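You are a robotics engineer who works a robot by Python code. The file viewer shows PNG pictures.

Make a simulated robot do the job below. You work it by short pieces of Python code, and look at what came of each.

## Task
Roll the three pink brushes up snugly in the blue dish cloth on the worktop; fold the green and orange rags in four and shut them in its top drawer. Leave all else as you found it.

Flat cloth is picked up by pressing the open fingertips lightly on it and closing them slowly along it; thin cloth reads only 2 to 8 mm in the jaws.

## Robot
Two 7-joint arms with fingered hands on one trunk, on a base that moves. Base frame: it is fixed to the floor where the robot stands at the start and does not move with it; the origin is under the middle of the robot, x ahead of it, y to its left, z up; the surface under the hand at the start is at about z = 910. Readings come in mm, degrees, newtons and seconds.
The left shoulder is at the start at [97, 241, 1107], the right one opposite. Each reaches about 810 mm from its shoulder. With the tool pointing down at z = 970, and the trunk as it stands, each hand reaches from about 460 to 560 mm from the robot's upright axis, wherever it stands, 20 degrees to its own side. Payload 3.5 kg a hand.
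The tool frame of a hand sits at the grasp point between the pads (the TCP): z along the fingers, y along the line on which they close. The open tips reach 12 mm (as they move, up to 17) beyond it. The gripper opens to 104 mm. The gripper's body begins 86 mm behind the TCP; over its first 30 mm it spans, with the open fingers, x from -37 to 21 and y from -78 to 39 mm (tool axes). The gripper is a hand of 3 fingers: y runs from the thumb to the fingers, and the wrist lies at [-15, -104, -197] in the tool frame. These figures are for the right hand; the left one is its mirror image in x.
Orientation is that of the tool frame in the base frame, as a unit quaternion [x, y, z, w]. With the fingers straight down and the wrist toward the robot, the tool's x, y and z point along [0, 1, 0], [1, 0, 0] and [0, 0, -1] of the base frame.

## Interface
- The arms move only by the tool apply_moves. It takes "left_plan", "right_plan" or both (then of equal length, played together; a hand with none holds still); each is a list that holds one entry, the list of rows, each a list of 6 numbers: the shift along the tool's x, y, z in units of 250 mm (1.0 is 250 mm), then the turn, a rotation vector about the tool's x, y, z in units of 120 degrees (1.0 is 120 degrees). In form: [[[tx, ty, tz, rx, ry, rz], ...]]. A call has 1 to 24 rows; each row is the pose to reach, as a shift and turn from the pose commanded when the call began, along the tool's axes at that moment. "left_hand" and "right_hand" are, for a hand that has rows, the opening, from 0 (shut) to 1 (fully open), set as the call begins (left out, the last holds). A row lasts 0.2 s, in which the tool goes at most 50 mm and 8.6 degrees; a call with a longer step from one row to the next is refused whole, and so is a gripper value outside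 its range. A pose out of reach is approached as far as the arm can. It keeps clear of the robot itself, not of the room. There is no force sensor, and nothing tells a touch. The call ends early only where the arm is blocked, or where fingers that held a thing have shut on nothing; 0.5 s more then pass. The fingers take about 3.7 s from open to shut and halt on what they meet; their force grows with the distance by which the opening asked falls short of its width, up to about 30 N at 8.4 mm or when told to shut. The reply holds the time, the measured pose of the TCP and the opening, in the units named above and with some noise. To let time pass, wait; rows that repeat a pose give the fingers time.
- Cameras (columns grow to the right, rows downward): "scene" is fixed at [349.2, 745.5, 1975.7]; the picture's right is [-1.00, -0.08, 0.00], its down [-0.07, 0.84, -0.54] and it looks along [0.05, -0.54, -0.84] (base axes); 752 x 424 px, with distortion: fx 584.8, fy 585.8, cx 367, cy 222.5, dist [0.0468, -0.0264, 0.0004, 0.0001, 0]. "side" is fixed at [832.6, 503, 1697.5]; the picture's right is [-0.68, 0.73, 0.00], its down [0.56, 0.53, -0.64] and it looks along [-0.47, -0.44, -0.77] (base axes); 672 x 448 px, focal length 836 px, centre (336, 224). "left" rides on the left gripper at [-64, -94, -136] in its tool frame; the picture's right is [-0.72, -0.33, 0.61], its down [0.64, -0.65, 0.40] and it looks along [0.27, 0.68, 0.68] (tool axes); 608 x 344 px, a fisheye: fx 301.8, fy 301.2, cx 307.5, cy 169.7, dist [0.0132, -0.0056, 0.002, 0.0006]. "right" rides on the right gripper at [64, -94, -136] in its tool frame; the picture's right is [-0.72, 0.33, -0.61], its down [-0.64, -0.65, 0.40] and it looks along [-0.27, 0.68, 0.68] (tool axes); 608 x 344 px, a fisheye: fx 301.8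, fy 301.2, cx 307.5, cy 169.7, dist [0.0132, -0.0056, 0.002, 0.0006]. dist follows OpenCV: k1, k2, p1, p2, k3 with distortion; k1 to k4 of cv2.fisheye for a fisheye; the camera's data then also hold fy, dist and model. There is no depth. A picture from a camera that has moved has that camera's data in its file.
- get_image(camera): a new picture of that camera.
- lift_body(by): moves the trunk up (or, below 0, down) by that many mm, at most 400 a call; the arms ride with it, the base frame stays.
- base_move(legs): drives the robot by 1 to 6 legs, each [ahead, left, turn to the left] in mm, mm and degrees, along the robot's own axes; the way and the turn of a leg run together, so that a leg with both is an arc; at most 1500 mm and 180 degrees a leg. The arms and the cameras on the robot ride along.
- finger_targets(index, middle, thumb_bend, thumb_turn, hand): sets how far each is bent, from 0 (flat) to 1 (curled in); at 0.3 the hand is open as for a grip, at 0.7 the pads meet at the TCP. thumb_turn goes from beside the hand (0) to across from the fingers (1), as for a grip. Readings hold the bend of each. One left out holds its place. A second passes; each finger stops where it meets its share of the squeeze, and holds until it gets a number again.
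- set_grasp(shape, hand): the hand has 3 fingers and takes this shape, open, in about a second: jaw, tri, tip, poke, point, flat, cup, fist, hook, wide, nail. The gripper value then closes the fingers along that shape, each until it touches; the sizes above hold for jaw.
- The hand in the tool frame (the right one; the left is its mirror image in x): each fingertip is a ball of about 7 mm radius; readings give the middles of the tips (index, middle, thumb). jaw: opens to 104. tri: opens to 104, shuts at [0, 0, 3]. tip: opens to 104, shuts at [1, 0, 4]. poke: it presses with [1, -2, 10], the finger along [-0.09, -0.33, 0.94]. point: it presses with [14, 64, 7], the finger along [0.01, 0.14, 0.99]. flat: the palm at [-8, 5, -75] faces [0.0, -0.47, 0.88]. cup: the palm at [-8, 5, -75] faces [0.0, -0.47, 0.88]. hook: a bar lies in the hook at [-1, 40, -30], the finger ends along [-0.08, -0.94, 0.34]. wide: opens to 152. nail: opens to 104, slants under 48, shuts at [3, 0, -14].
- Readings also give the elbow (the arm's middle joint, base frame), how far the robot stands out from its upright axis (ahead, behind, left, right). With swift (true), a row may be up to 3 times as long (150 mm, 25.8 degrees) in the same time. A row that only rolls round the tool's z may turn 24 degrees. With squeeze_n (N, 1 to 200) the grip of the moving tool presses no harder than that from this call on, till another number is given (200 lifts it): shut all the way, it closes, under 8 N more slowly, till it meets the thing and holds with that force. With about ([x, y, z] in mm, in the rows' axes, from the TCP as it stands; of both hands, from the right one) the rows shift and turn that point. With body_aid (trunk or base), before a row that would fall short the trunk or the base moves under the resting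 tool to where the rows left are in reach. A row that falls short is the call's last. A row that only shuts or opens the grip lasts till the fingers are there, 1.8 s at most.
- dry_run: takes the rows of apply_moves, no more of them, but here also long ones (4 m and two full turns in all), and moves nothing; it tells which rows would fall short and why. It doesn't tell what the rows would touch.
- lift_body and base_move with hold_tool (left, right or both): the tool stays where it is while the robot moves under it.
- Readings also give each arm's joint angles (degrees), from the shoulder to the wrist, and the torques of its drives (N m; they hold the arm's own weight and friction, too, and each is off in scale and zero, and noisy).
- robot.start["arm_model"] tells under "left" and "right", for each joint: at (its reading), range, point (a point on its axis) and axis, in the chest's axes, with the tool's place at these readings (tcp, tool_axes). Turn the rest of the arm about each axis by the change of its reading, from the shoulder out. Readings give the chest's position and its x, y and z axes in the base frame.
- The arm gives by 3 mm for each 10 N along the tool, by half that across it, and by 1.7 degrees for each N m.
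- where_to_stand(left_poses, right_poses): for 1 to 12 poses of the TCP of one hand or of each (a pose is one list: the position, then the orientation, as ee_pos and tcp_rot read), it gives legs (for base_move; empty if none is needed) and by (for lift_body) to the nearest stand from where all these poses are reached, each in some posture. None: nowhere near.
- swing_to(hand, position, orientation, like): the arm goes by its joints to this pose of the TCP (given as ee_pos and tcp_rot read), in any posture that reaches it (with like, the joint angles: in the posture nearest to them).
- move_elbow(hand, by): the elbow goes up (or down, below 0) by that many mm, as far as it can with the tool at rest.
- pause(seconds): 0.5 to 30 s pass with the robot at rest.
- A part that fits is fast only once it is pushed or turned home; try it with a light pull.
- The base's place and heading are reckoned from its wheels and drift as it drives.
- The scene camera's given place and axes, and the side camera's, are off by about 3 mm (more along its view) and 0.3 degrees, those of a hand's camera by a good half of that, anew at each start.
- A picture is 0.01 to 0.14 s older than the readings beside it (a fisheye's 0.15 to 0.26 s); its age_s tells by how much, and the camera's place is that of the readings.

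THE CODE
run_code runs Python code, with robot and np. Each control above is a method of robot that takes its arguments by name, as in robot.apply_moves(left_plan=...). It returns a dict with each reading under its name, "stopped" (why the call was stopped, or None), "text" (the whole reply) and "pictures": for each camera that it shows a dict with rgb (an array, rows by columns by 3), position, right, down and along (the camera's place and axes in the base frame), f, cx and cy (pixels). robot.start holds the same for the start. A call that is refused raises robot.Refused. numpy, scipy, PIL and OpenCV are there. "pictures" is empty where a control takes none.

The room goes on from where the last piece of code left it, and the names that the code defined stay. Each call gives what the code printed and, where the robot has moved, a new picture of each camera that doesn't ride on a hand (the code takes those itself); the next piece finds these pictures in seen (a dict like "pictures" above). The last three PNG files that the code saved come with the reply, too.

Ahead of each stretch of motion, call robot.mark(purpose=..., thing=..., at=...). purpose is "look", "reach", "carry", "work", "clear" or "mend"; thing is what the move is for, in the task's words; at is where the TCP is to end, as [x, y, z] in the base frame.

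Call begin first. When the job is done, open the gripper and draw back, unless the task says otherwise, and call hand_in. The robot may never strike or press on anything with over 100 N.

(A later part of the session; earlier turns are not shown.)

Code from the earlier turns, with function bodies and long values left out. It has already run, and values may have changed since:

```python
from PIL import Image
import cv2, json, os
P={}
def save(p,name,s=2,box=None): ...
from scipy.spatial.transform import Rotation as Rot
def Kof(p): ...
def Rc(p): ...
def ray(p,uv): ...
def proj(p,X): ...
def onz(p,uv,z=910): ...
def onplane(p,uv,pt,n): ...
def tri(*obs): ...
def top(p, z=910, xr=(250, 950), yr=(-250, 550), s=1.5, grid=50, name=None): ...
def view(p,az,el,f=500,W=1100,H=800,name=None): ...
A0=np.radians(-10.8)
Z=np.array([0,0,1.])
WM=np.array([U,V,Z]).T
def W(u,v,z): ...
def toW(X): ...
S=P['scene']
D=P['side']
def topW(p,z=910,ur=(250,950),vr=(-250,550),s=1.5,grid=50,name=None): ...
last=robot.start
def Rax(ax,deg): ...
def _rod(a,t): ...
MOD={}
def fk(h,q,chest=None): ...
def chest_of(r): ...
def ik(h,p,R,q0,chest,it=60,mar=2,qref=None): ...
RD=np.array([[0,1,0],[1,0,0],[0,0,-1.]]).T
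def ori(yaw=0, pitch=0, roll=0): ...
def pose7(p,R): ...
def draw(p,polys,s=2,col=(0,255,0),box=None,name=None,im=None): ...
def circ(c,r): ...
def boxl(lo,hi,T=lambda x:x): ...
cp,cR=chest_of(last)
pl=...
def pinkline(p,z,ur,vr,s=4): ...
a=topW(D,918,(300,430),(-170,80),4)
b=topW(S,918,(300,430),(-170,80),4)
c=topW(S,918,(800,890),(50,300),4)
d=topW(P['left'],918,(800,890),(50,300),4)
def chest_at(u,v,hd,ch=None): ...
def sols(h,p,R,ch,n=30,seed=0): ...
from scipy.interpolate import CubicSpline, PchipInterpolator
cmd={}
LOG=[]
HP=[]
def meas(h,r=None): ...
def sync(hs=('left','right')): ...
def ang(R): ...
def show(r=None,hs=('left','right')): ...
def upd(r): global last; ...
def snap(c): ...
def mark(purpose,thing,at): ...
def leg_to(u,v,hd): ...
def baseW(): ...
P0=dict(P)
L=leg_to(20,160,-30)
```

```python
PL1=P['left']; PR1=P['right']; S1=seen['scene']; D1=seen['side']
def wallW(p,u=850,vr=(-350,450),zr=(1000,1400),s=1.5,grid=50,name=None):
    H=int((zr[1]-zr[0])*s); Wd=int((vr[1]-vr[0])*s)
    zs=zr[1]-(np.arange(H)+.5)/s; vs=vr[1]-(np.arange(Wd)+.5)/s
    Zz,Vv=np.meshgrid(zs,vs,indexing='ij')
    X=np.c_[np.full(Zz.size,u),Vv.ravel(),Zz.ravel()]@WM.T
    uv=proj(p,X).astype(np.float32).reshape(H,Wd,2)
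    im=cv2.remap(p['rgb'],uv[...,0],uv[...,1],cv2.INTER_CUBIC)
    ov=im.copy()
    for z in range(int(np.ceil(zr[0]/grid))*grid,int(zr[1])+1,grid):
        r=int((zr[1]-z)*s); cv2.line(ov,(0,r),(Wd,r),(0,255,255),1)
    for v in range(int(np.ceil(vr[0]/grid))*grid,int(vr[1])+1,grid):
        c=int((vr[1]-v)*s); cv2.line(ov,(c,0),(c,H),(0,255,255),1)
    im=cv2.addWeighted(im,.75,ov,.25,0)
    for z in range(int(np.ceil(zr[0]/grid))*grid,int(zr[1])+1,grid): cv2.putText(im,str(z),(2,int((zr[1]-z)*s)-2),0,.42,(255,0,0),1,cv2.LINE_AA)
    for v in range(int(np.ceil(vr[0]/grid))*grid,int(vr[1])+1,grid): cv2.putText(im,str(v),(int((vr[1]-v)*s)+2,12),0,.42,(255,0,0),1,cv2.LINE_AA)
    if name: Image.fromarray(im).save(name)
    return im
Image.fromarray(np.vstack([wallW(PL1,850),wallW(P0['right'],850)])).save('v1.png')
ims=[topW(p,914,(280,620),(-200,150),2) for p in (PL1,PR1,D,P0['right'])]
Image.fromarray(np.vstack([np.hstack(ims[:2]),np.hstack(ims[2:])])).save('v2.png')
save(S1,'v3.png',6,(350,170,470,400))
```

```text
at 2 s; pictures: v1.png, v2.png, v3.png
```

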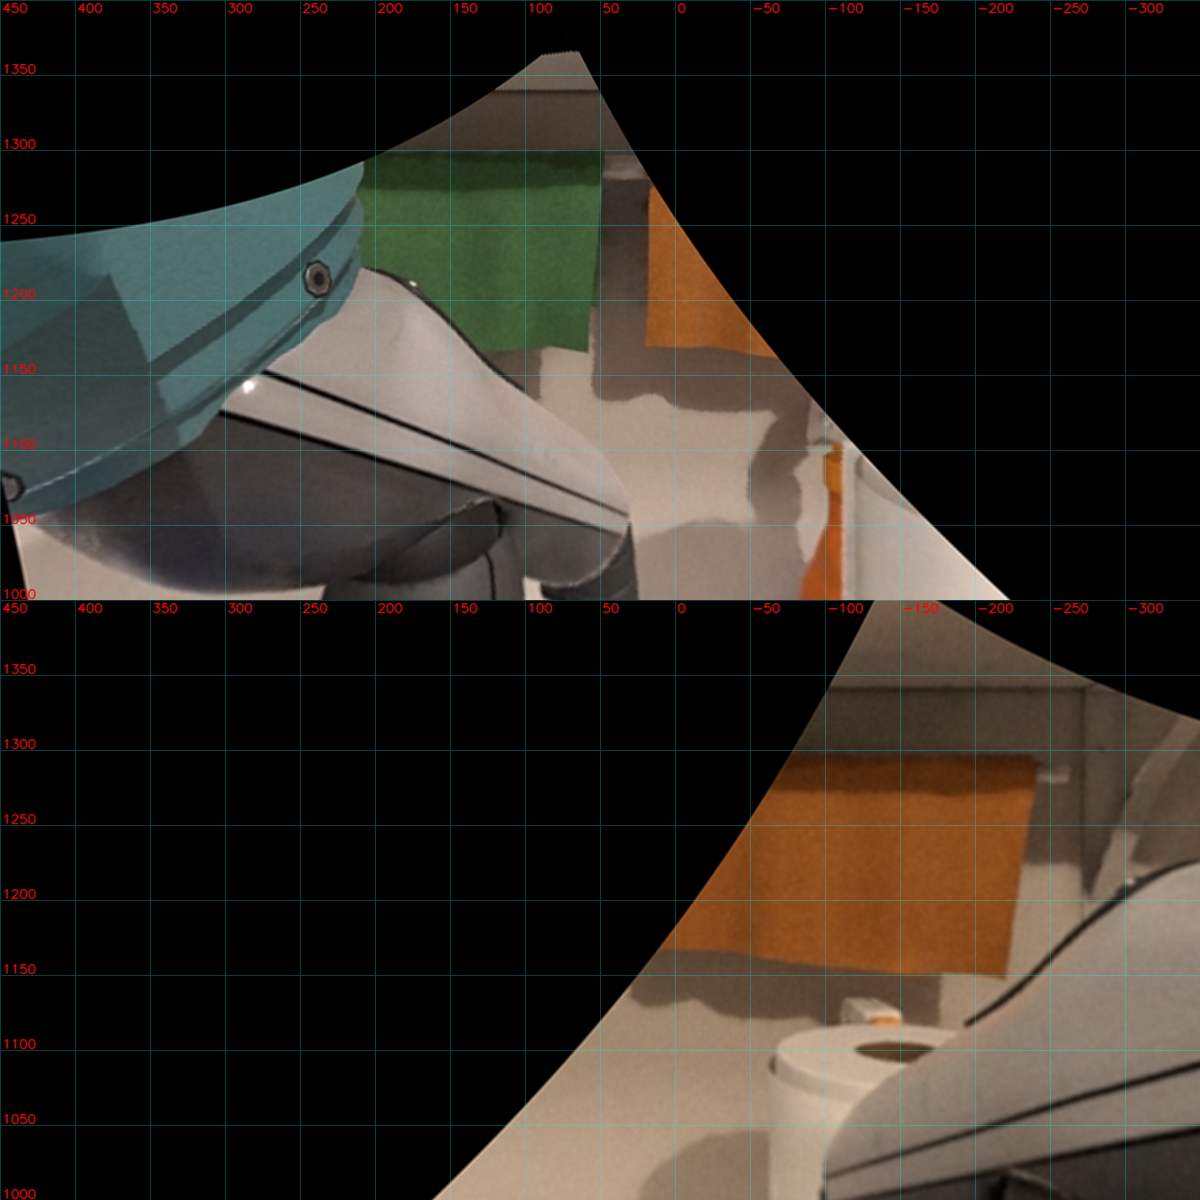

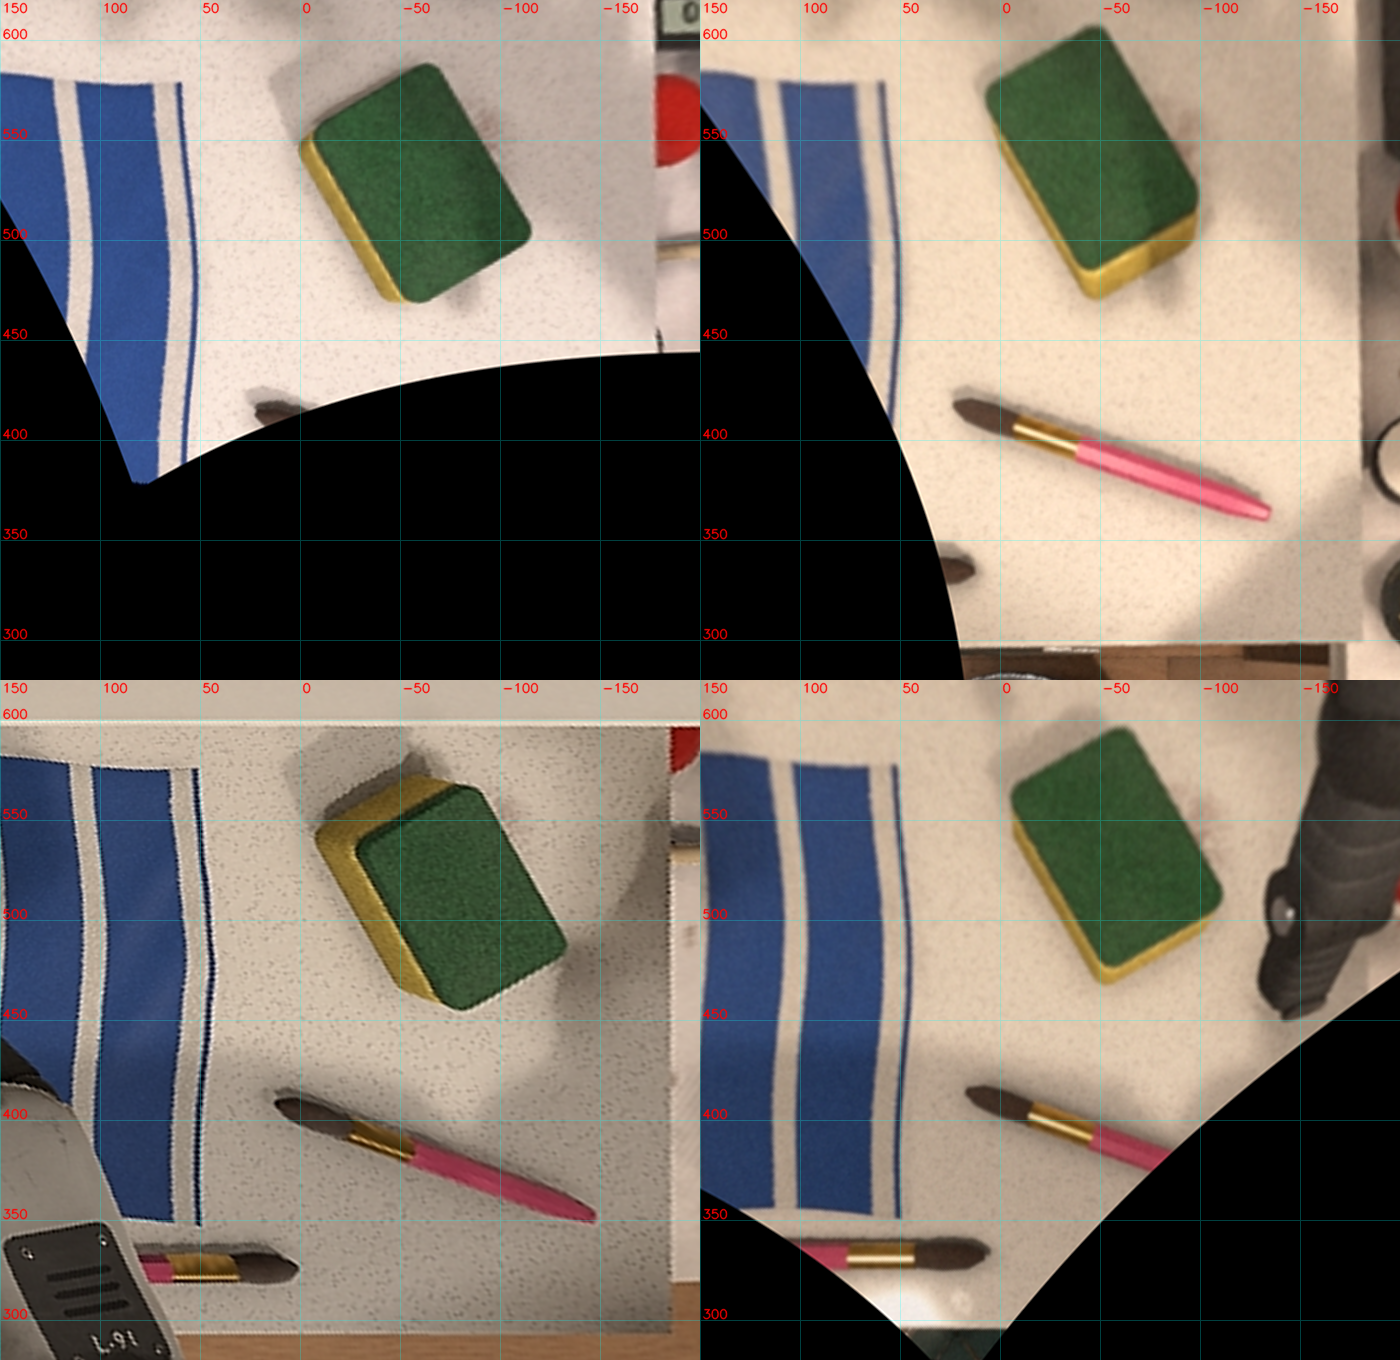

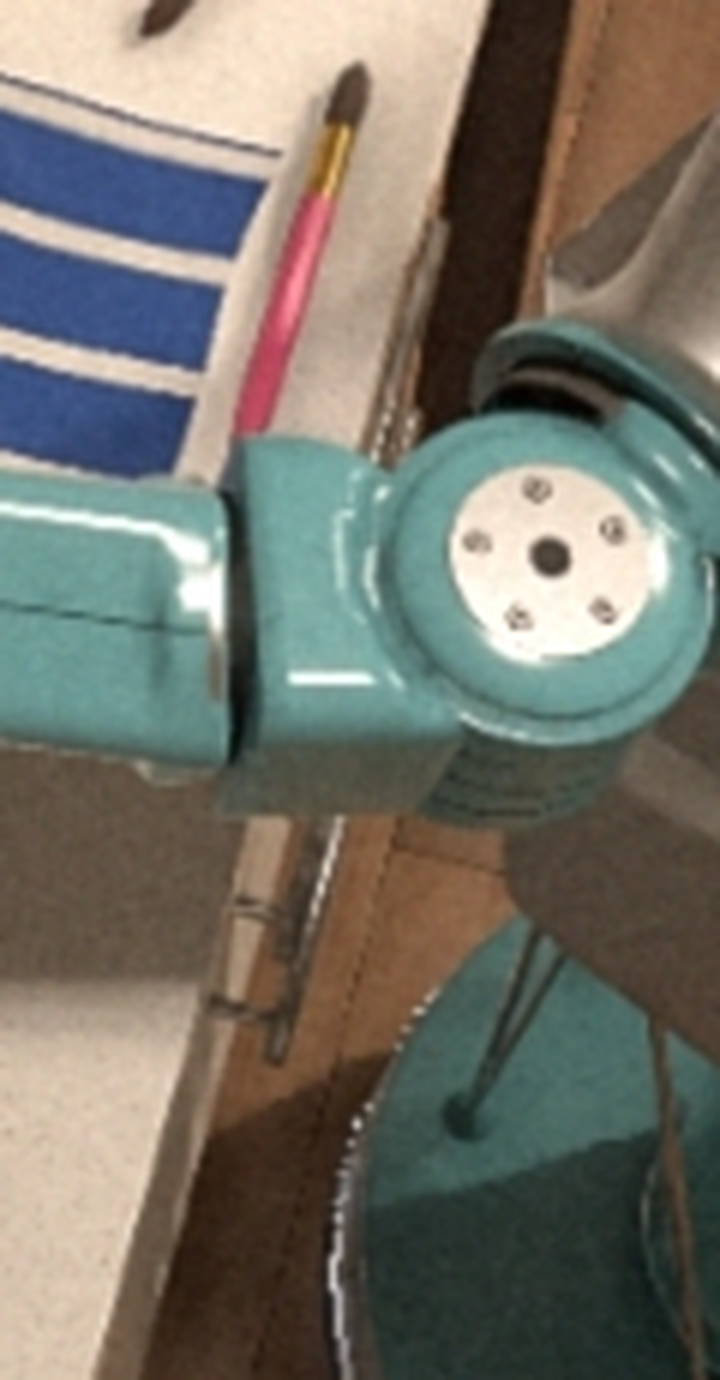

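```python
# odometry correction: true = OR @ told + Ot
OR=np.eye(3); Ot=-W(2.5,7,0)
def meas(h,r=None):
    r=r or last
    return OR@np.array(r[h+'_ee_pos'],float)+Ot,OR@Rot.from_quat(r[h+'_tcp_rot']).as_matrix()
def chest_now(): 
    cp,cR=chest_of(last); return OR@cp+Ot,OR@cR
def told(p,R): return pose7(OR.T@(p-Ot),OR.T@R)
def snap(c):
    r=robot.get_image(camera=c); p=dict(r['pictures'][c])
    if c in('left','right'):
        p['raw']={k:p[k].copy() for k in ('position','right','down','along')}
        p['position']=OR@p['position']+Ot
        for k in ('right','down','along'): p[k]=OR@p[k]
        p['tcp']=meas(c)
    P[c]=p; p['cam']=c; p['k']=len(LOG); HP.append(p); return p
def baseW():
    x,y,h=last['robot x, y, heading']; w=toW(OR@np.array([x,y,0])+Ot); return np.array([w[0],w[1],h+np.degrees(np.arctan2(OR[1,0],OR[0,0]))-np.degrees(A0)])
def leg_to(u,v,hd):
    b=baseW(); th=np.radians(hd-b[2]); d=Rax([0,0,1],-b[2])@np.array([u-b[0],v-b[1],0])
    if abs(th)>1e-3: d=Rax([0,0,1],-np.degrees(th)/2)@d*(th/2)/np.sin(th/2)
    return [round(float(d[0]),1),round(float(d[1]),1),round(float(np.degrees(th)),2)]
sync()
def cur(h): return np.r_[toW(cmd[h][0]),ang(cmd[h][1])]
def path(h,wps,n,ease=.6,ts=None,start=None):
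    # wps: rows of (u,v,z,yaw,pitch,roll) in the worktop frame; smooth curve through them in n rows
    pts=np.array([cur(h) if start is None else start]+[list(w) for w in wps],float)
    if ts is None:
        d=np.maximum(np.linalg.norm(np.diff(pts[:,:3],axis=0),axis=1),np.linalg.norm(np.diff(pts[:,3:],axis=0),axis=1)*5)+1e-3
        ts=np.r_[0,np.cumsum(d)]/d.sum()
    else: ts=np.r_[0,ts]/ts[-1]
    t=np.arange(1,n+1)/n; t=(1-ease)*t+ease*(1-np.cos(np.pi*t))/2
    return PchipInterpolator(ts,pts)(t)
def rows_of(h,pp):
    p0,R0=cmd[h]; rows=[]
    for w in pp:
        p=W(*w[:3]); R=ori(*w[3:])
        rows.append([float(x) for x in np.r_[R0.T@(p-p0)/250,np.degrees(Rot.from_matrix(R0.T@R).as_rotvec())/120]])
    return rows
def plans(L=None,R=None):
    kw={}
    if L is not None and R is not None:
        n=max(len(L),len(R)); L=np.array(list(L)+[L[-1]]*(n-len(L))); R=np.array(list(R)+[R[-1]]*(n-len(R)))
    if L is not None: kw['left_plan']=[rows_of('left',L)]
    if R is not None: kw['right_plan']=[rows_of('right',R)]
    return kw
def dry(L=None,R=None):
    r=robot.dry_run(**plans(L,R)); print('DRY:',r['text'][:900]); return r
def go(L=None,R=None,lw=None,rw=None,quiet=False,**kw):
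    k=plans(L,R)
    if lw is not None: k['left_hand']=float(np.clip(lw/104,0,1))
    if rw is not None: k['right_hand']=float(np.clip(rw/104,0,1))
    r=upd(robot.apply_moves(**k,**kw))
    for h,pp in (('left',L),('right',R)):
        if pp is not None: cmd[h]=(W(*pp[-1][:3]),ori(*pp[-1][3:]))
    if not quiet or r['stopped']: show(hs=[h for h,pp in (('left',L),('right',R)) if pp is not None])
    if r['stopped']: print(r['text']); sync(); raise RuntimeError('stopped')
    return r
print(cur('left'),cur('right'))
Lp=path('left',[(640,170,1078,-20,0,0),(720,212,1042,-10,0,0),(800,208,995,-4,0,0),(842,200,968,-2,0,0)],13)
Rp=path('right',[(372,-100,1020,-22,0,0),(382,-68,968,-19,0,0)],13)
dry(np.vstack([Lp,[(842,200,926,-2,0,0)]]),np.vstack([Rp,[(382,-68,926,-19,0,0)]]))
```

```text
[ 582.9   91.5 1081.5  -28.3    0.1   -0. ] [ 342.7 -186.2 1084.6  -28.4   -0.     0. ]
DRY: every row is in reach
left fingertips at the last pose, as now bent (base frame): [[924.0, 26.0, 923.0], [929.0, 43.0, 922.0], [811.0, 58.0, 924.0]]
right fingertips at the last pose, as now bent (base frame): [[420.0, -155.0, 923.0], [412.0, -171.0, 922.0], [315.0, -102.0, 924.0]]
at 2 s; pictures: scene, side
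```

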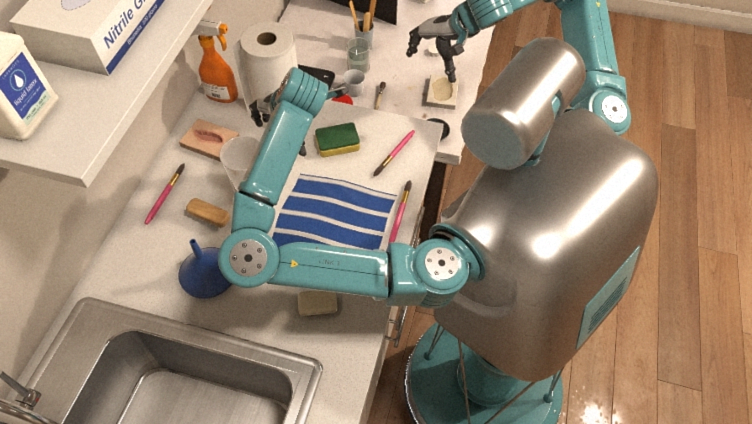

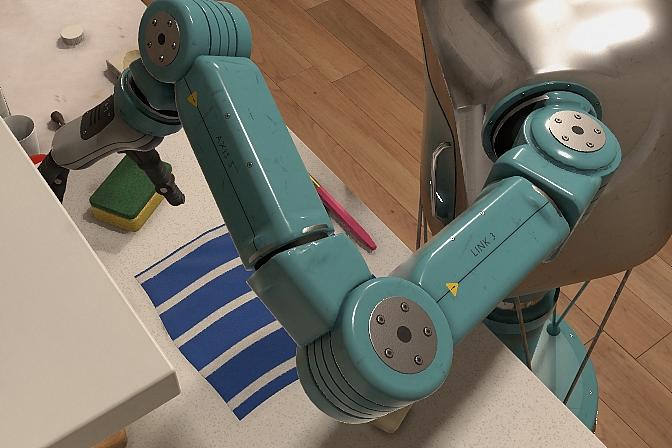

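```python
mark('reach','pink brushes',W(842,200,968))
go(Lp,Rp,lw=32,rw=32)
snap('left'); snap('right')
save(P['left'],'v1.png',2); save(P['right'],'v2.png',2)
a=topW(P['left'],918,(790,900),(60,310),4); b=topW(P['right'],918,(330,440),(-180,70),4)
Image.fromarray(np.vstack([a,b])).save('v3.png')
print(pinkline(P['left'],918,(810,890),(80,300)),pinkline(P['right'],918,(330,420),(-170,20)))
```

```text
t 5.4 stopped: None base [51.6, 160.1, -39.0] chest [113.4, 110.0, 1110.4] [0.7571, -0.6163, -0.2166]
  left W [841.8 199.7 968. ] ypr [-2.2  0.1  0.2] err [-0.2 -0.3  0. ] w 31.8 q [101.0, 44.2, -73.4, 59.4, 57.1, -74.3, 40.8] elb [ 519.6  387.2 1108. ]
     tips [[-5.9, 22.9, 3.6], [10.8, 22.5, 4.4], [-0.2, -24.4, 4.2]] bend [0.58, 0.58, 0.58, 1.0] tq [14.07, -0.94, 4.77, 1.54, -0.46, 0.47, 0.07]
  right W [381.5 -67.5 968.3] ypr [-18.9   0.1  -0.1] err [-0.5  0.5  0.3] w 32.1 q [115.5, 23.5, -88.5, 130.3, -113.4, 92.3, -82.8] elb [ 196.1 -307.7 1171. ]
     tips [[6.2, 22.9, 3.5], [-10.6, 23.1, 3.9], [-0.2, -24.1, 2.7]] bend [0.58, 0.58, 0.58, 1.0] tq [11.04, 1.08, 5.5, 0.03, -0.49, -0.05, 0.05]
(array([841.1, 210.6]), np.float64(-0.6), array([840.7, 172.8]), array([841.8, 280.4]), np.float64(6.6243171406736785)) (array([385.2, -65.3]), np.float64(-18.1), array([ 362.1, -135.8]), array([391.1, -47.1]), np.float64(5.714962325052826))
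at 5 s; pictures: scene, side, v1.png, v2.png, v3.png
```

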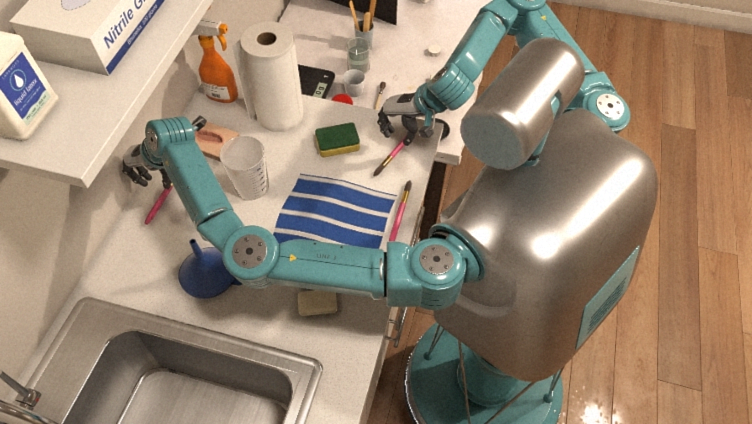

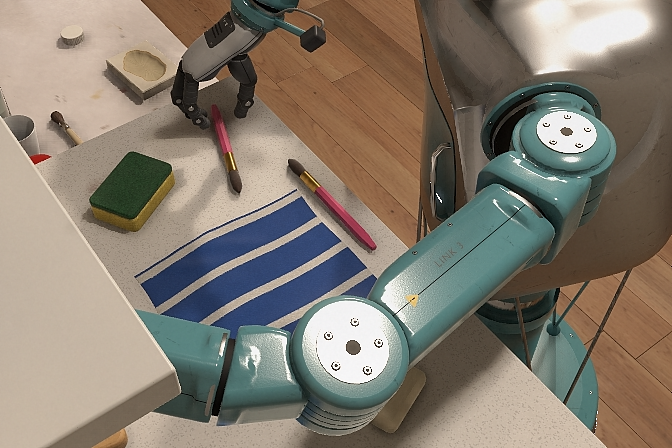

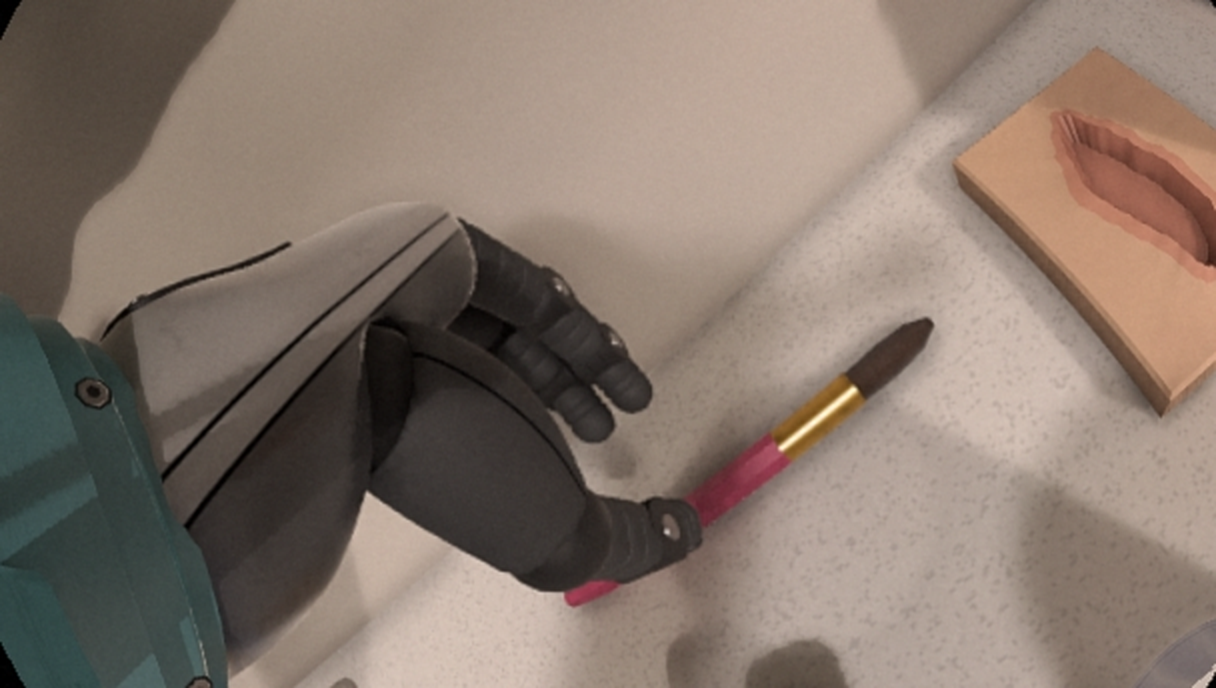

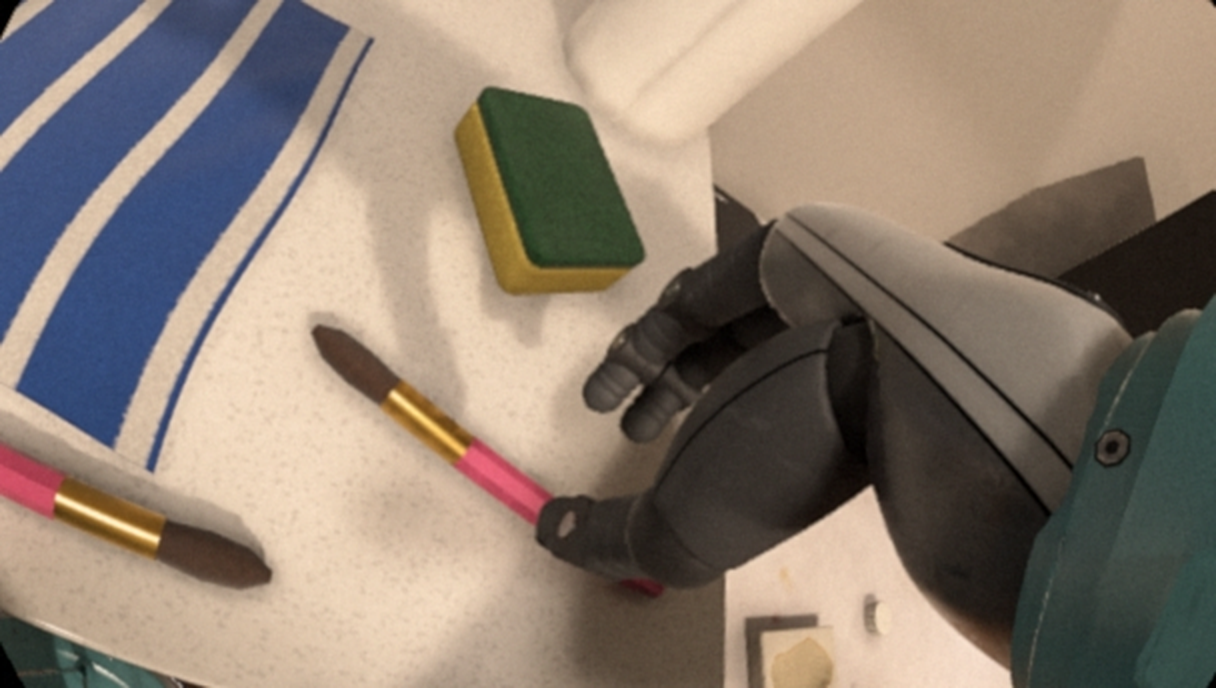

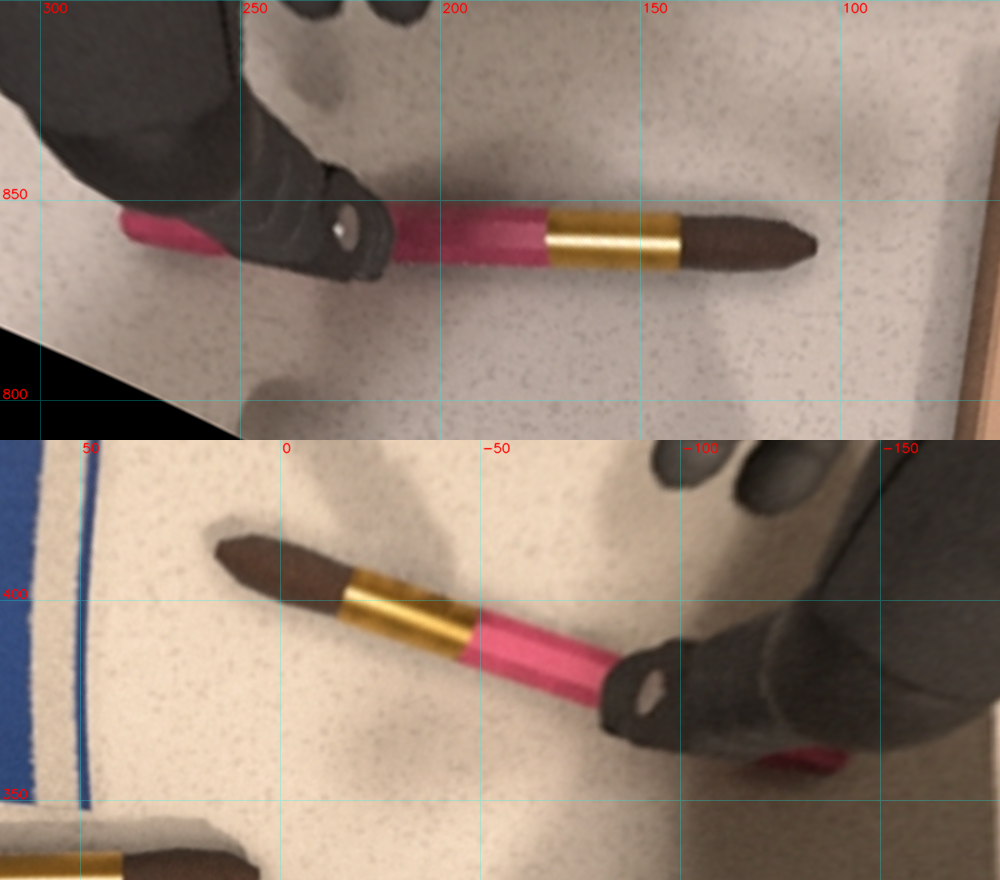

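```python
def fixodo(p):
    q=dict(p); q['position']=OR@p['position']+Ot
    for k in ('right','down','along'): q[k]=OR@p[k]
    return q
PR1c=fixodo(PR1); PL1c=fixodo(PL1)
def px(x,y,s=2): return ((x+.5)/s-.5,(y+.5)/s-.5)
def triW(*o):
    X,e=tri(*o); return toW(X),e
print('b2 tip',triW((PR1c,px(57,318)),(P['right'],px(314,328))))
print('b2 end',triW((PR1c,px(322,492)),(P['right'],px(661,590))))
print('b1 tip',triW((PR1c,px(30,480)),(P['right'],px(271,576))))
print('cloth FR',triW((PR1c,px(119,81)),(P['right'],px(373,39)),(PL1c,px(874,477))))
def sweep(pa,pb,ur,vr,zs,s=2,sh=6):
    out=[]
    for z in zs:
        g=[]
        for p in (pa,pb):
            im=topW(p,z,ur,vr,s,0).astype(np.float32).mean(2)
            g.append(cv2.GaussianBlur(im,(0,0),1)-cv2.GaussianBlur(im,(0,0),4))
            g[-1]=np.clip(g[-1],-4,4)
        m=int(sh*s); c=cv2.matchTemplate(g[0],g[1][m:-m,m:-m],cv2.TM_CCOEFF_NORMED)
        i,j=np.unravel_index(c.argmax(),c.shape); out.append((z,round(float(c.max()),2),-(i-m)/s,-(j-m)/s))
    return out
print(sweep(P['right'],PR1c,(305,375),(-70,0),range(904,918,2)))
print(sweep(P['right'],D,(305,375),(-70,0),range(904,918,2)))
print(sweep(PL1c,D,(440,600),(-180,40),range(904,918,2)))
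# fingertips drawn into the hand pictures
ims=[]
for h in ('left','right'):
    p,R=meas(h); tips=[p+R@np.array(t) for t in last[h+'_fingertips']]
    a=P[h]['along']; pl=[]
    for t in tips:
        d=t-P[h]['position']; d/=np.linalg.norm(d); e1=np.cross(d,Z); e1/=np.linalg.norm(e1); e2=np.cross(d,e1); tt=np.linspace(0,2*np.pi,30)
        pl.append(t+7*(np.outer(np.cos(tt),e1)+np.outer(np.sin(tt),e2)))
    im=draw(P[h],pl,5); ims.append(im[750:1500,1200:1850])
Image.fromarray(np.hstack(ims)).save('v1.png')
```

```text
b2 tip (array([414.4,  15.6, 914.3]), [0.3, 0.3])
b2 end (array([ 359.9, -141.5,  917.3]), [0.2, 0.2])
b1 tip (array([332.4,   4.7, 916.1]), [0.9, 0.9])
cloth FR (array([576.6,  52.7, 912.5]), [1.9, 1.4, 0.9])
[(904, 0.67, np.float64(-0.5), np.float64(-2.0)), (906, 0.68, np.float64(-0.5), np.float64(-1.5)), (908, 0.68, np.float64(-0.5), np.float64(-0.5)), (910, 0.68, np.float64(-0.5), np.float64(0.5)), (912, 0.68, np.float64(-0.5), np.float64(1.5)), (914, 0.67, np.float64(0.0), np.float64(2.5)), (916, 0.66, np.float64(0.0), np.float64(3.5))]
[(904, 0.08, np.float64(4.0), np.float64(-4.0)), (906, 0.44, np.float64(6.0), np.float64(3.0)), (908, 0.65, np.float64(5.5), np.float64(2.0)), (910, 0.63, np.float64(4.0), np.float64(1.0)), (912, 0.64, np.float64(3.0), np.float64(-0.5)), (914, 0.59, np.float64(1.5), np.float64(-1.5)), (916, 0.53, np.float64(0.5), np.float64(-2.5))]
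[(904, 0.21, np.float64(5.0), np.float64(5.5)), (906, 0.24, np.float64(4.5), np.float64(4.5)), (908, 0.26, np.float64(3.5), np.float64(3.5)), (910, 0.29, np.float64(3.0), np.float64(2.0)), (912, 0.3, np.float64(2.0), np.float64(1.0)), (914, 0.29, np.float64(1.5), np.float64(0.0)), (916, 0.26, np.float64(0.5), np.float64(-1.0))]
at 5 s; pictures: v1.png
```

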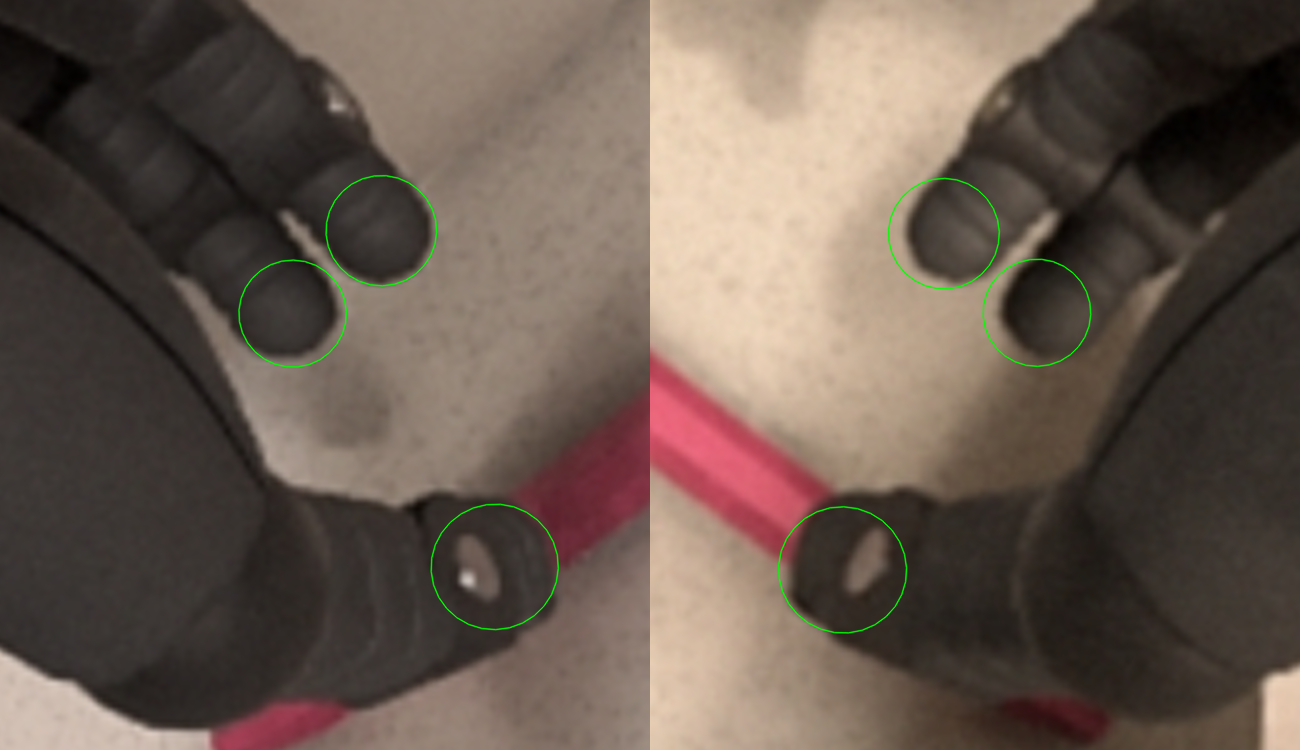

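```python
mark('reach','pink brushes',W(842,192,921.7))
gl=(842,192,921.7,-1.8,0,0); gr=(386,-62,921.5,-19,0,0)
go(path('left',[(842,194,945,-1.8,0,0),gl],5),path('right',[(385.5,-63,945,-19,0,0),gr],5))
go(np.array([gl]),np.array([gr]),lw=0,rw=0,squeeze_n=10)
snap('left'); snap('right')
Image.fromarray(np.vstack([P['left']['rgb'],P['right']['rgb']])).resize((1216,1376),Image.LANCZOS).save('v1.png')
```

```text
t 7.0 stopped: None base [51.6, 160.1, -39.0] chest [113.3, 110.0, 1110.4] [0.7572, -0.6163, -0.2165]
  left W [842.3 192.1 922.4] ypr [-2.1  0.1  0.1] err [0.3 0.1 0.7] w 31.8 q [95.9, 43.9, -73.6, 60.1, 54.9, -70.0, 43.8] elb [ 519.8  386.2 1087. ]
     tips [[-5.9, 22.9, 3.6], [10.8, 22.5, 4.4], [-0.2, -24.4, 4.2]] bend [0.58, 0.58, 0.58, 1.0] tq [13.63, -1.28, 4.7, 1.07, -0.22, 0.21, -0.04]
  right W [385.5 -61.7 922.2] ypr [-18.9   0.1  -0.1] err [-0.5  0.3  0.7] w 32.1 q [110.5, 21.6, -94.2, 130.4, -121.6, 90.7, -79.5] elb [ 207.3 -302.4 1144. ]
     tips [[6.2, 22.9, 3.5], [-10.6, 23.1, 3.9], [-0.2, -24.1, 2.7]] bend [0.58, 0.58, 0.58, 1.0] tq [11.25, 0.19, 5.32, 0.46, -0.41, -0.01, 0.1]
t 8.9 stopped: None base [51.6, 160.1, -39.0] chest [113.2, 110.0, 1110.4] [0.7572, -0.6163, -0.2165]
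  left W [842.1 191.8 922.5] ypr [-2.2  0.2  0.1] err [ 0.1 -0.2  0.8] w 9.3 q [95.9, 43.9, -73.6, 60.2, 54.8, -70.0, 43.8] elb [ 519.8  386.2 1087. ]
     tips [[-5.7, 11.0, 3.7], [11.5, 12.3, 4.1], [-0.3, -13.0, 3.4]] bend [0.67, 0.67, 0.66, 1.0] tq [12.92, -0.06, 4.44, 1.47, -0.4, 0.25, 0.03]
  right W [385.4 -61.6 922.3] ypr [-18.9  -0.    0. ] err [-0.6  0.4  0.8] w 9.6 q [110.5, 21.6, -94.1, 130.4, -121.6, 90.7, -79.5] elb [ 207.3 -302.4 1144. ]
     tips [[5.5, 9.3, 4.2], [-11.0, 11.9, 3.2], [-1.1, -13.5, 2.7]] bend [0.67, 0.67, 0.66, 1.0] tq [11.09, 0.45, 5.25, 0.31, -0.46, 0.07, 0.06]
at 9 s; pictures: scene, side, v1.png
```

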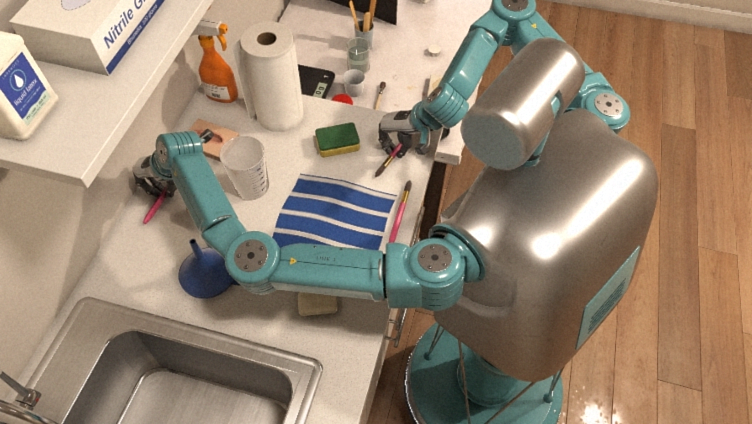

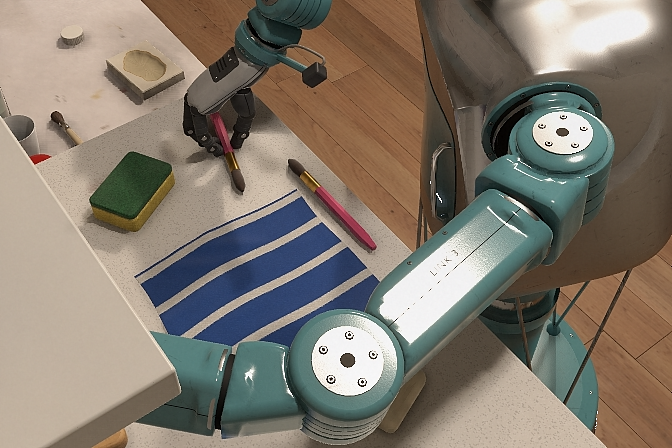

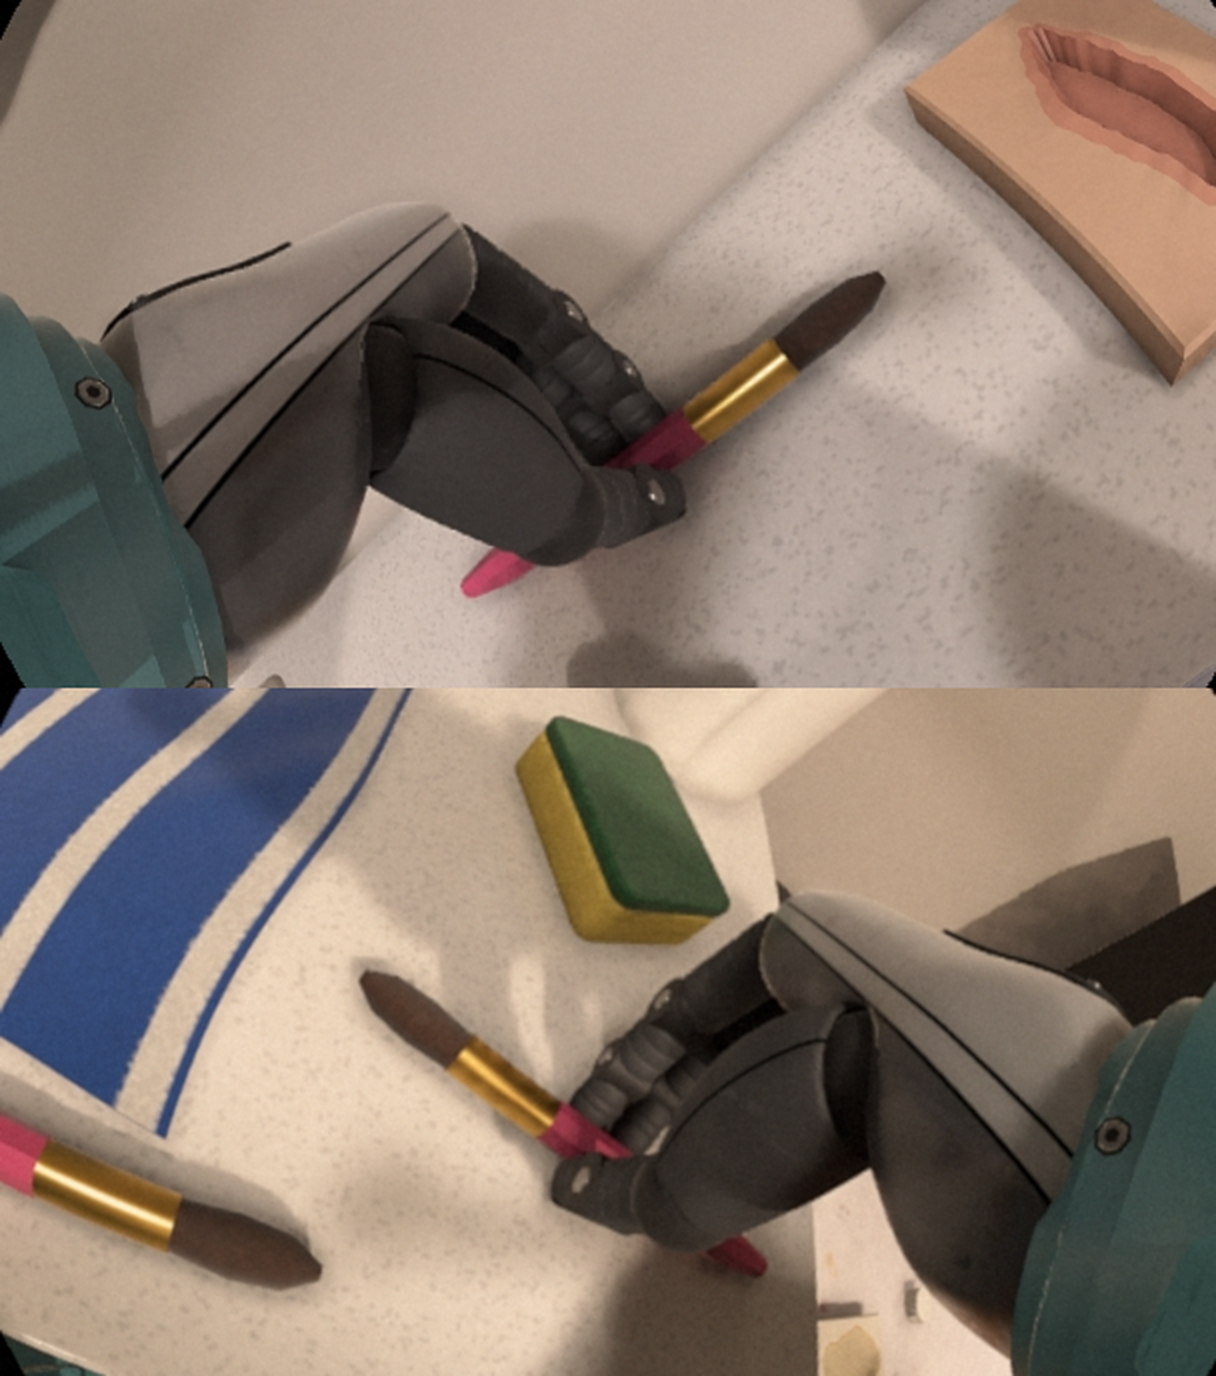

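```python
def chest_h(dz,tilt):
    t=np.radians(tilt); return np.array([360*np.sin(t),0,1111.3+dz]),Rax([0,1,0],tilt)
def boxd(p,ch):
    c=ch[1].T@(p-ch[0]); q=np.abs(c-np.array([-15,0,-140]))-np.array([115,175,210])+50
    return np.linalg.norm(np.maximum(q,0))+min(q.max(),0)-50
def best(h,w,ch,n=8):
    s_=sols(h,W(*w[:3]),ori(*w[3:]),ch,n)
    if not s_: return None
    m,q,e=s_[0]; wr=fk(h,q,ch)[2][5]
    return int(m),int(boxd(wr,ch)),int(e[2])
tests=[('right',(575,110,922,20,0,0)),('right',(565,110,922,0,-15,15)),('right',(480,110,925,0,-25,15)),('right',(480,110,925,0,-40,15)),('right',(440,110,935,0,50,15)),('right',(400,110,935,0,50,15)),('right',(329,90,922,0,0,0)),('right',(480,162,925,0,0,0)),('right',(480,162,925,20,0,0))]
for dz,tilt in [(0,12.5),(100,6),(100,0),(180,0)]:
  for u in (-100,-50,0):
    ch=chest_at(u,162,0,chest_h(dz,tilt))
    print(dz,tilt,u,[best(h,w,ch,5) for h,w in tests])
```

```text
0 12.5 -100 [(34, 401, 1171), (38, 431, 1115), (44, 383, 1144), (35, 439, 1150), None, None, (8, 143, 1092), (34, 294, 1184), (42, 306, 1134)]
0 12.5 -50 [(43, 351, 1130), (45, 381, 1147), (45, 333, 1156), (40, 389, 1164), None, None, None, (36, 244, 1195), (36, 256, 1138)]
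0 12.5 0 [(41, 300, 1134), (45, 331, 1156), (36, 283, 1119), (40, 339, 1175), None, None, None, (28, 194, 1191), (25, 206, 1101)]
100 6 -100 [(23, 451, 1199), (25, 480, 1166), (39, 431, 1176), (19, 487, 1165), None, None, (19, 195, 1143), (32, 344, 1189), (37, 356, 1192)]
100 6 -50 [(40, 401, 1191), (39, 430, 1174), (46, 381, 1180), (38, 437, 1171), None, None, (10, 145, 1173), (33, 295, 1193), (36, 306, 1211)]
100 6 0 [(40, 351, 1196), (46, 380, 1148), (47, 331, 1181), (41, 387, 1174), None, None, (2, 95, 1189), (31, 245, 1195), (31, 256, 1206)]
100 0 -100 [None, None, (30, 464, 1175), None, None, None, (27, 224, 1208), (29, 375, 1152), (33, 387, 1153)]
100 0 -50 [(30, 432, 1208), (30, 462, 1172), (41, 414, 1158), (28, 470, 1173), None, None, (17, 174, 1193), (32, 325, 1193), (37, 337, 1202)]
100 0 0 [(40, 382, 1166), (41, 412, 1156), (47, 364, 1188), (40, 420, 1177), None, None, (8, 124, 1169), (33, 275, 1203), (34, 287, 1214)]
180 0 -100 [None, None, (22, 464, 1212), None, None, None, (17, 224, 1244), (25, 375, 1210), (30, 387, 1195)]
180 0 -50 [(27, 432, 1235), (22, 462, 1202), (38, 414, 1202), None, None, None, (14, 174, 1241), (29, 325, 1233), (32, 337, 1241)]
180 0 0 [(36, 382, 1212), (38, 412, 1200), (45, 364, 1193), (36, 420, 1198), None, None, (11, 124, 1236), (25, 275, 1237), (24, 287, 1245)]
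at 9 s; pictures: none, as the robot has not moved
```

```python
def allsols(h,w,ch,n=40,seed=1):
    rs=np.random.RandomState(seed); rg=MOD[h]['rng']; out=[]
    for i in range(n):
        q0=rs.uniform(rg[:,0],rg[:,1]); q0[:4]=np.array([70,40,-60,100])+rs.randn(4)*[35,20,35,15]
        q,e=ik(h,W(*w[:3]),ori(*w[3:]),q0,ch,it=40)
        if e<.5: out.append((min((q-rg[:,0]).min(),(rg[:,1]-q).min()),q,toW(fk(h,q,ch)[2][3])))
    return sorted(out,key=lambda x:-x[0])
ch=chest_at(-60,162,0,chest_h(0,12.5))
for w in [(480,110,925,0,p,15) for p in (-40,-20,0,20,35,50)]:
    s_=allsols('right',w,ch,25); print(w,len(s_))
    for m,q,e in s_[:3]: print('    ',int(m),q.round(),e.round())
```

```text
(480, 110, 925, 0, -40, 15) 17
     32 [107.  21. -92.  74. 103. -83.  62.] [ 328. -160. 1129.]
     31 [ 106.   21.  -90.   74.  -78.   83. -118.] [ 329. -160. 1125.]
     28 [ 103.   21.  -86.   74.  -82.   86. -118.] [ 329. -159. 1113.]
(480, 110, 925, 0, -20, 15) 19
     42 [108.  30. -92.  97.  83. -73.  77.] [ 313. -202. 1132.]
     40 [ 106.   30.  -90.   97.  -99.   74. -104.] [ 313. -202. 1125.]
     40 [ 106.   30.  -89.   97.  -99.   74. -104.] [ 314. -202. 1124.]
(480, 110, 925, 0, 0, 15) 20
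     28 [  89.   33.  -74.  115. -131.   82.  -96.] [ 301. -219. 1054.]
     28 [  91.   33.  -76.  115. -130.   81.  -96.] [ 301. -221. 1060.]
     28 [ 100.   34.  -86.  115. -126.   75.  -90.] [ 302. -225. 1097.]
(480, 110, 925, 0, 20, 15) 16
     16 [ 71.  32. -65. 127.  17. -86.  80.] [ 272. -217.  975.]
     16 [ 72.  33. -67. 127.  18. -86.  81.] [ 274. -219.  981.]
     16 [ 90.  36. -85. 127.  22. -80.  96.] [ 291. -234. 1051.]
(480, 110, 925, 0, 35, 15) 9
     12 [ 28.   6. -32. 131. -13. -73.  35.] [142. -94. 823.]
     12 [ 61.  33. -68. 131.  -7. -81.  80.] [ 246. -221.  940.]
     12 [ 74.  36. -81. 131.  -4. -82.  91.] [ 269. -233.  987.]
(480, 110, 925, 0, 50, 15) 13
     14 [ 13.  -1. -27. 130. -22. -44.  25.] [ 63. -58. 806.]
     14 [ 30.  21. -46. 130. -32. -59.  60.] [ 142. -169.  837.]
     14 [ 38.  28. -55. 130. -33. -64.  70.] [ 172. -198.  863.]
at 9 s; pictures: none, as the robot has not moved
```

```python
Lp=path('left',[(840,195,950,-2,0,0),(805,208,995,-2,0,0),(720,222,1040,-2,0,0),(620,215,1035,-1,0,0),(530,190,995,0,0,0)],15)
Rp=path('right',[(388,-62,950,-19,0,0),(425,-55,990,-12,0,0)],15)
dry(Lp,Rp)
```

```text
DRY: every row is in reach
left fingertips at the last pose, as now bent (base frame): [[570.0, 86.0, 991.0], [574.0, 102.0, 991.0], [548.0, 96.0, 992.0]]
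right fingertips at the last pose, as now bent (base frame): [[423.0, -125.0, 986.0], [418.0, -142.0, 986.0], [398.0, -123.0, 987.0]]
at 9 s; pictures: scene, side
```

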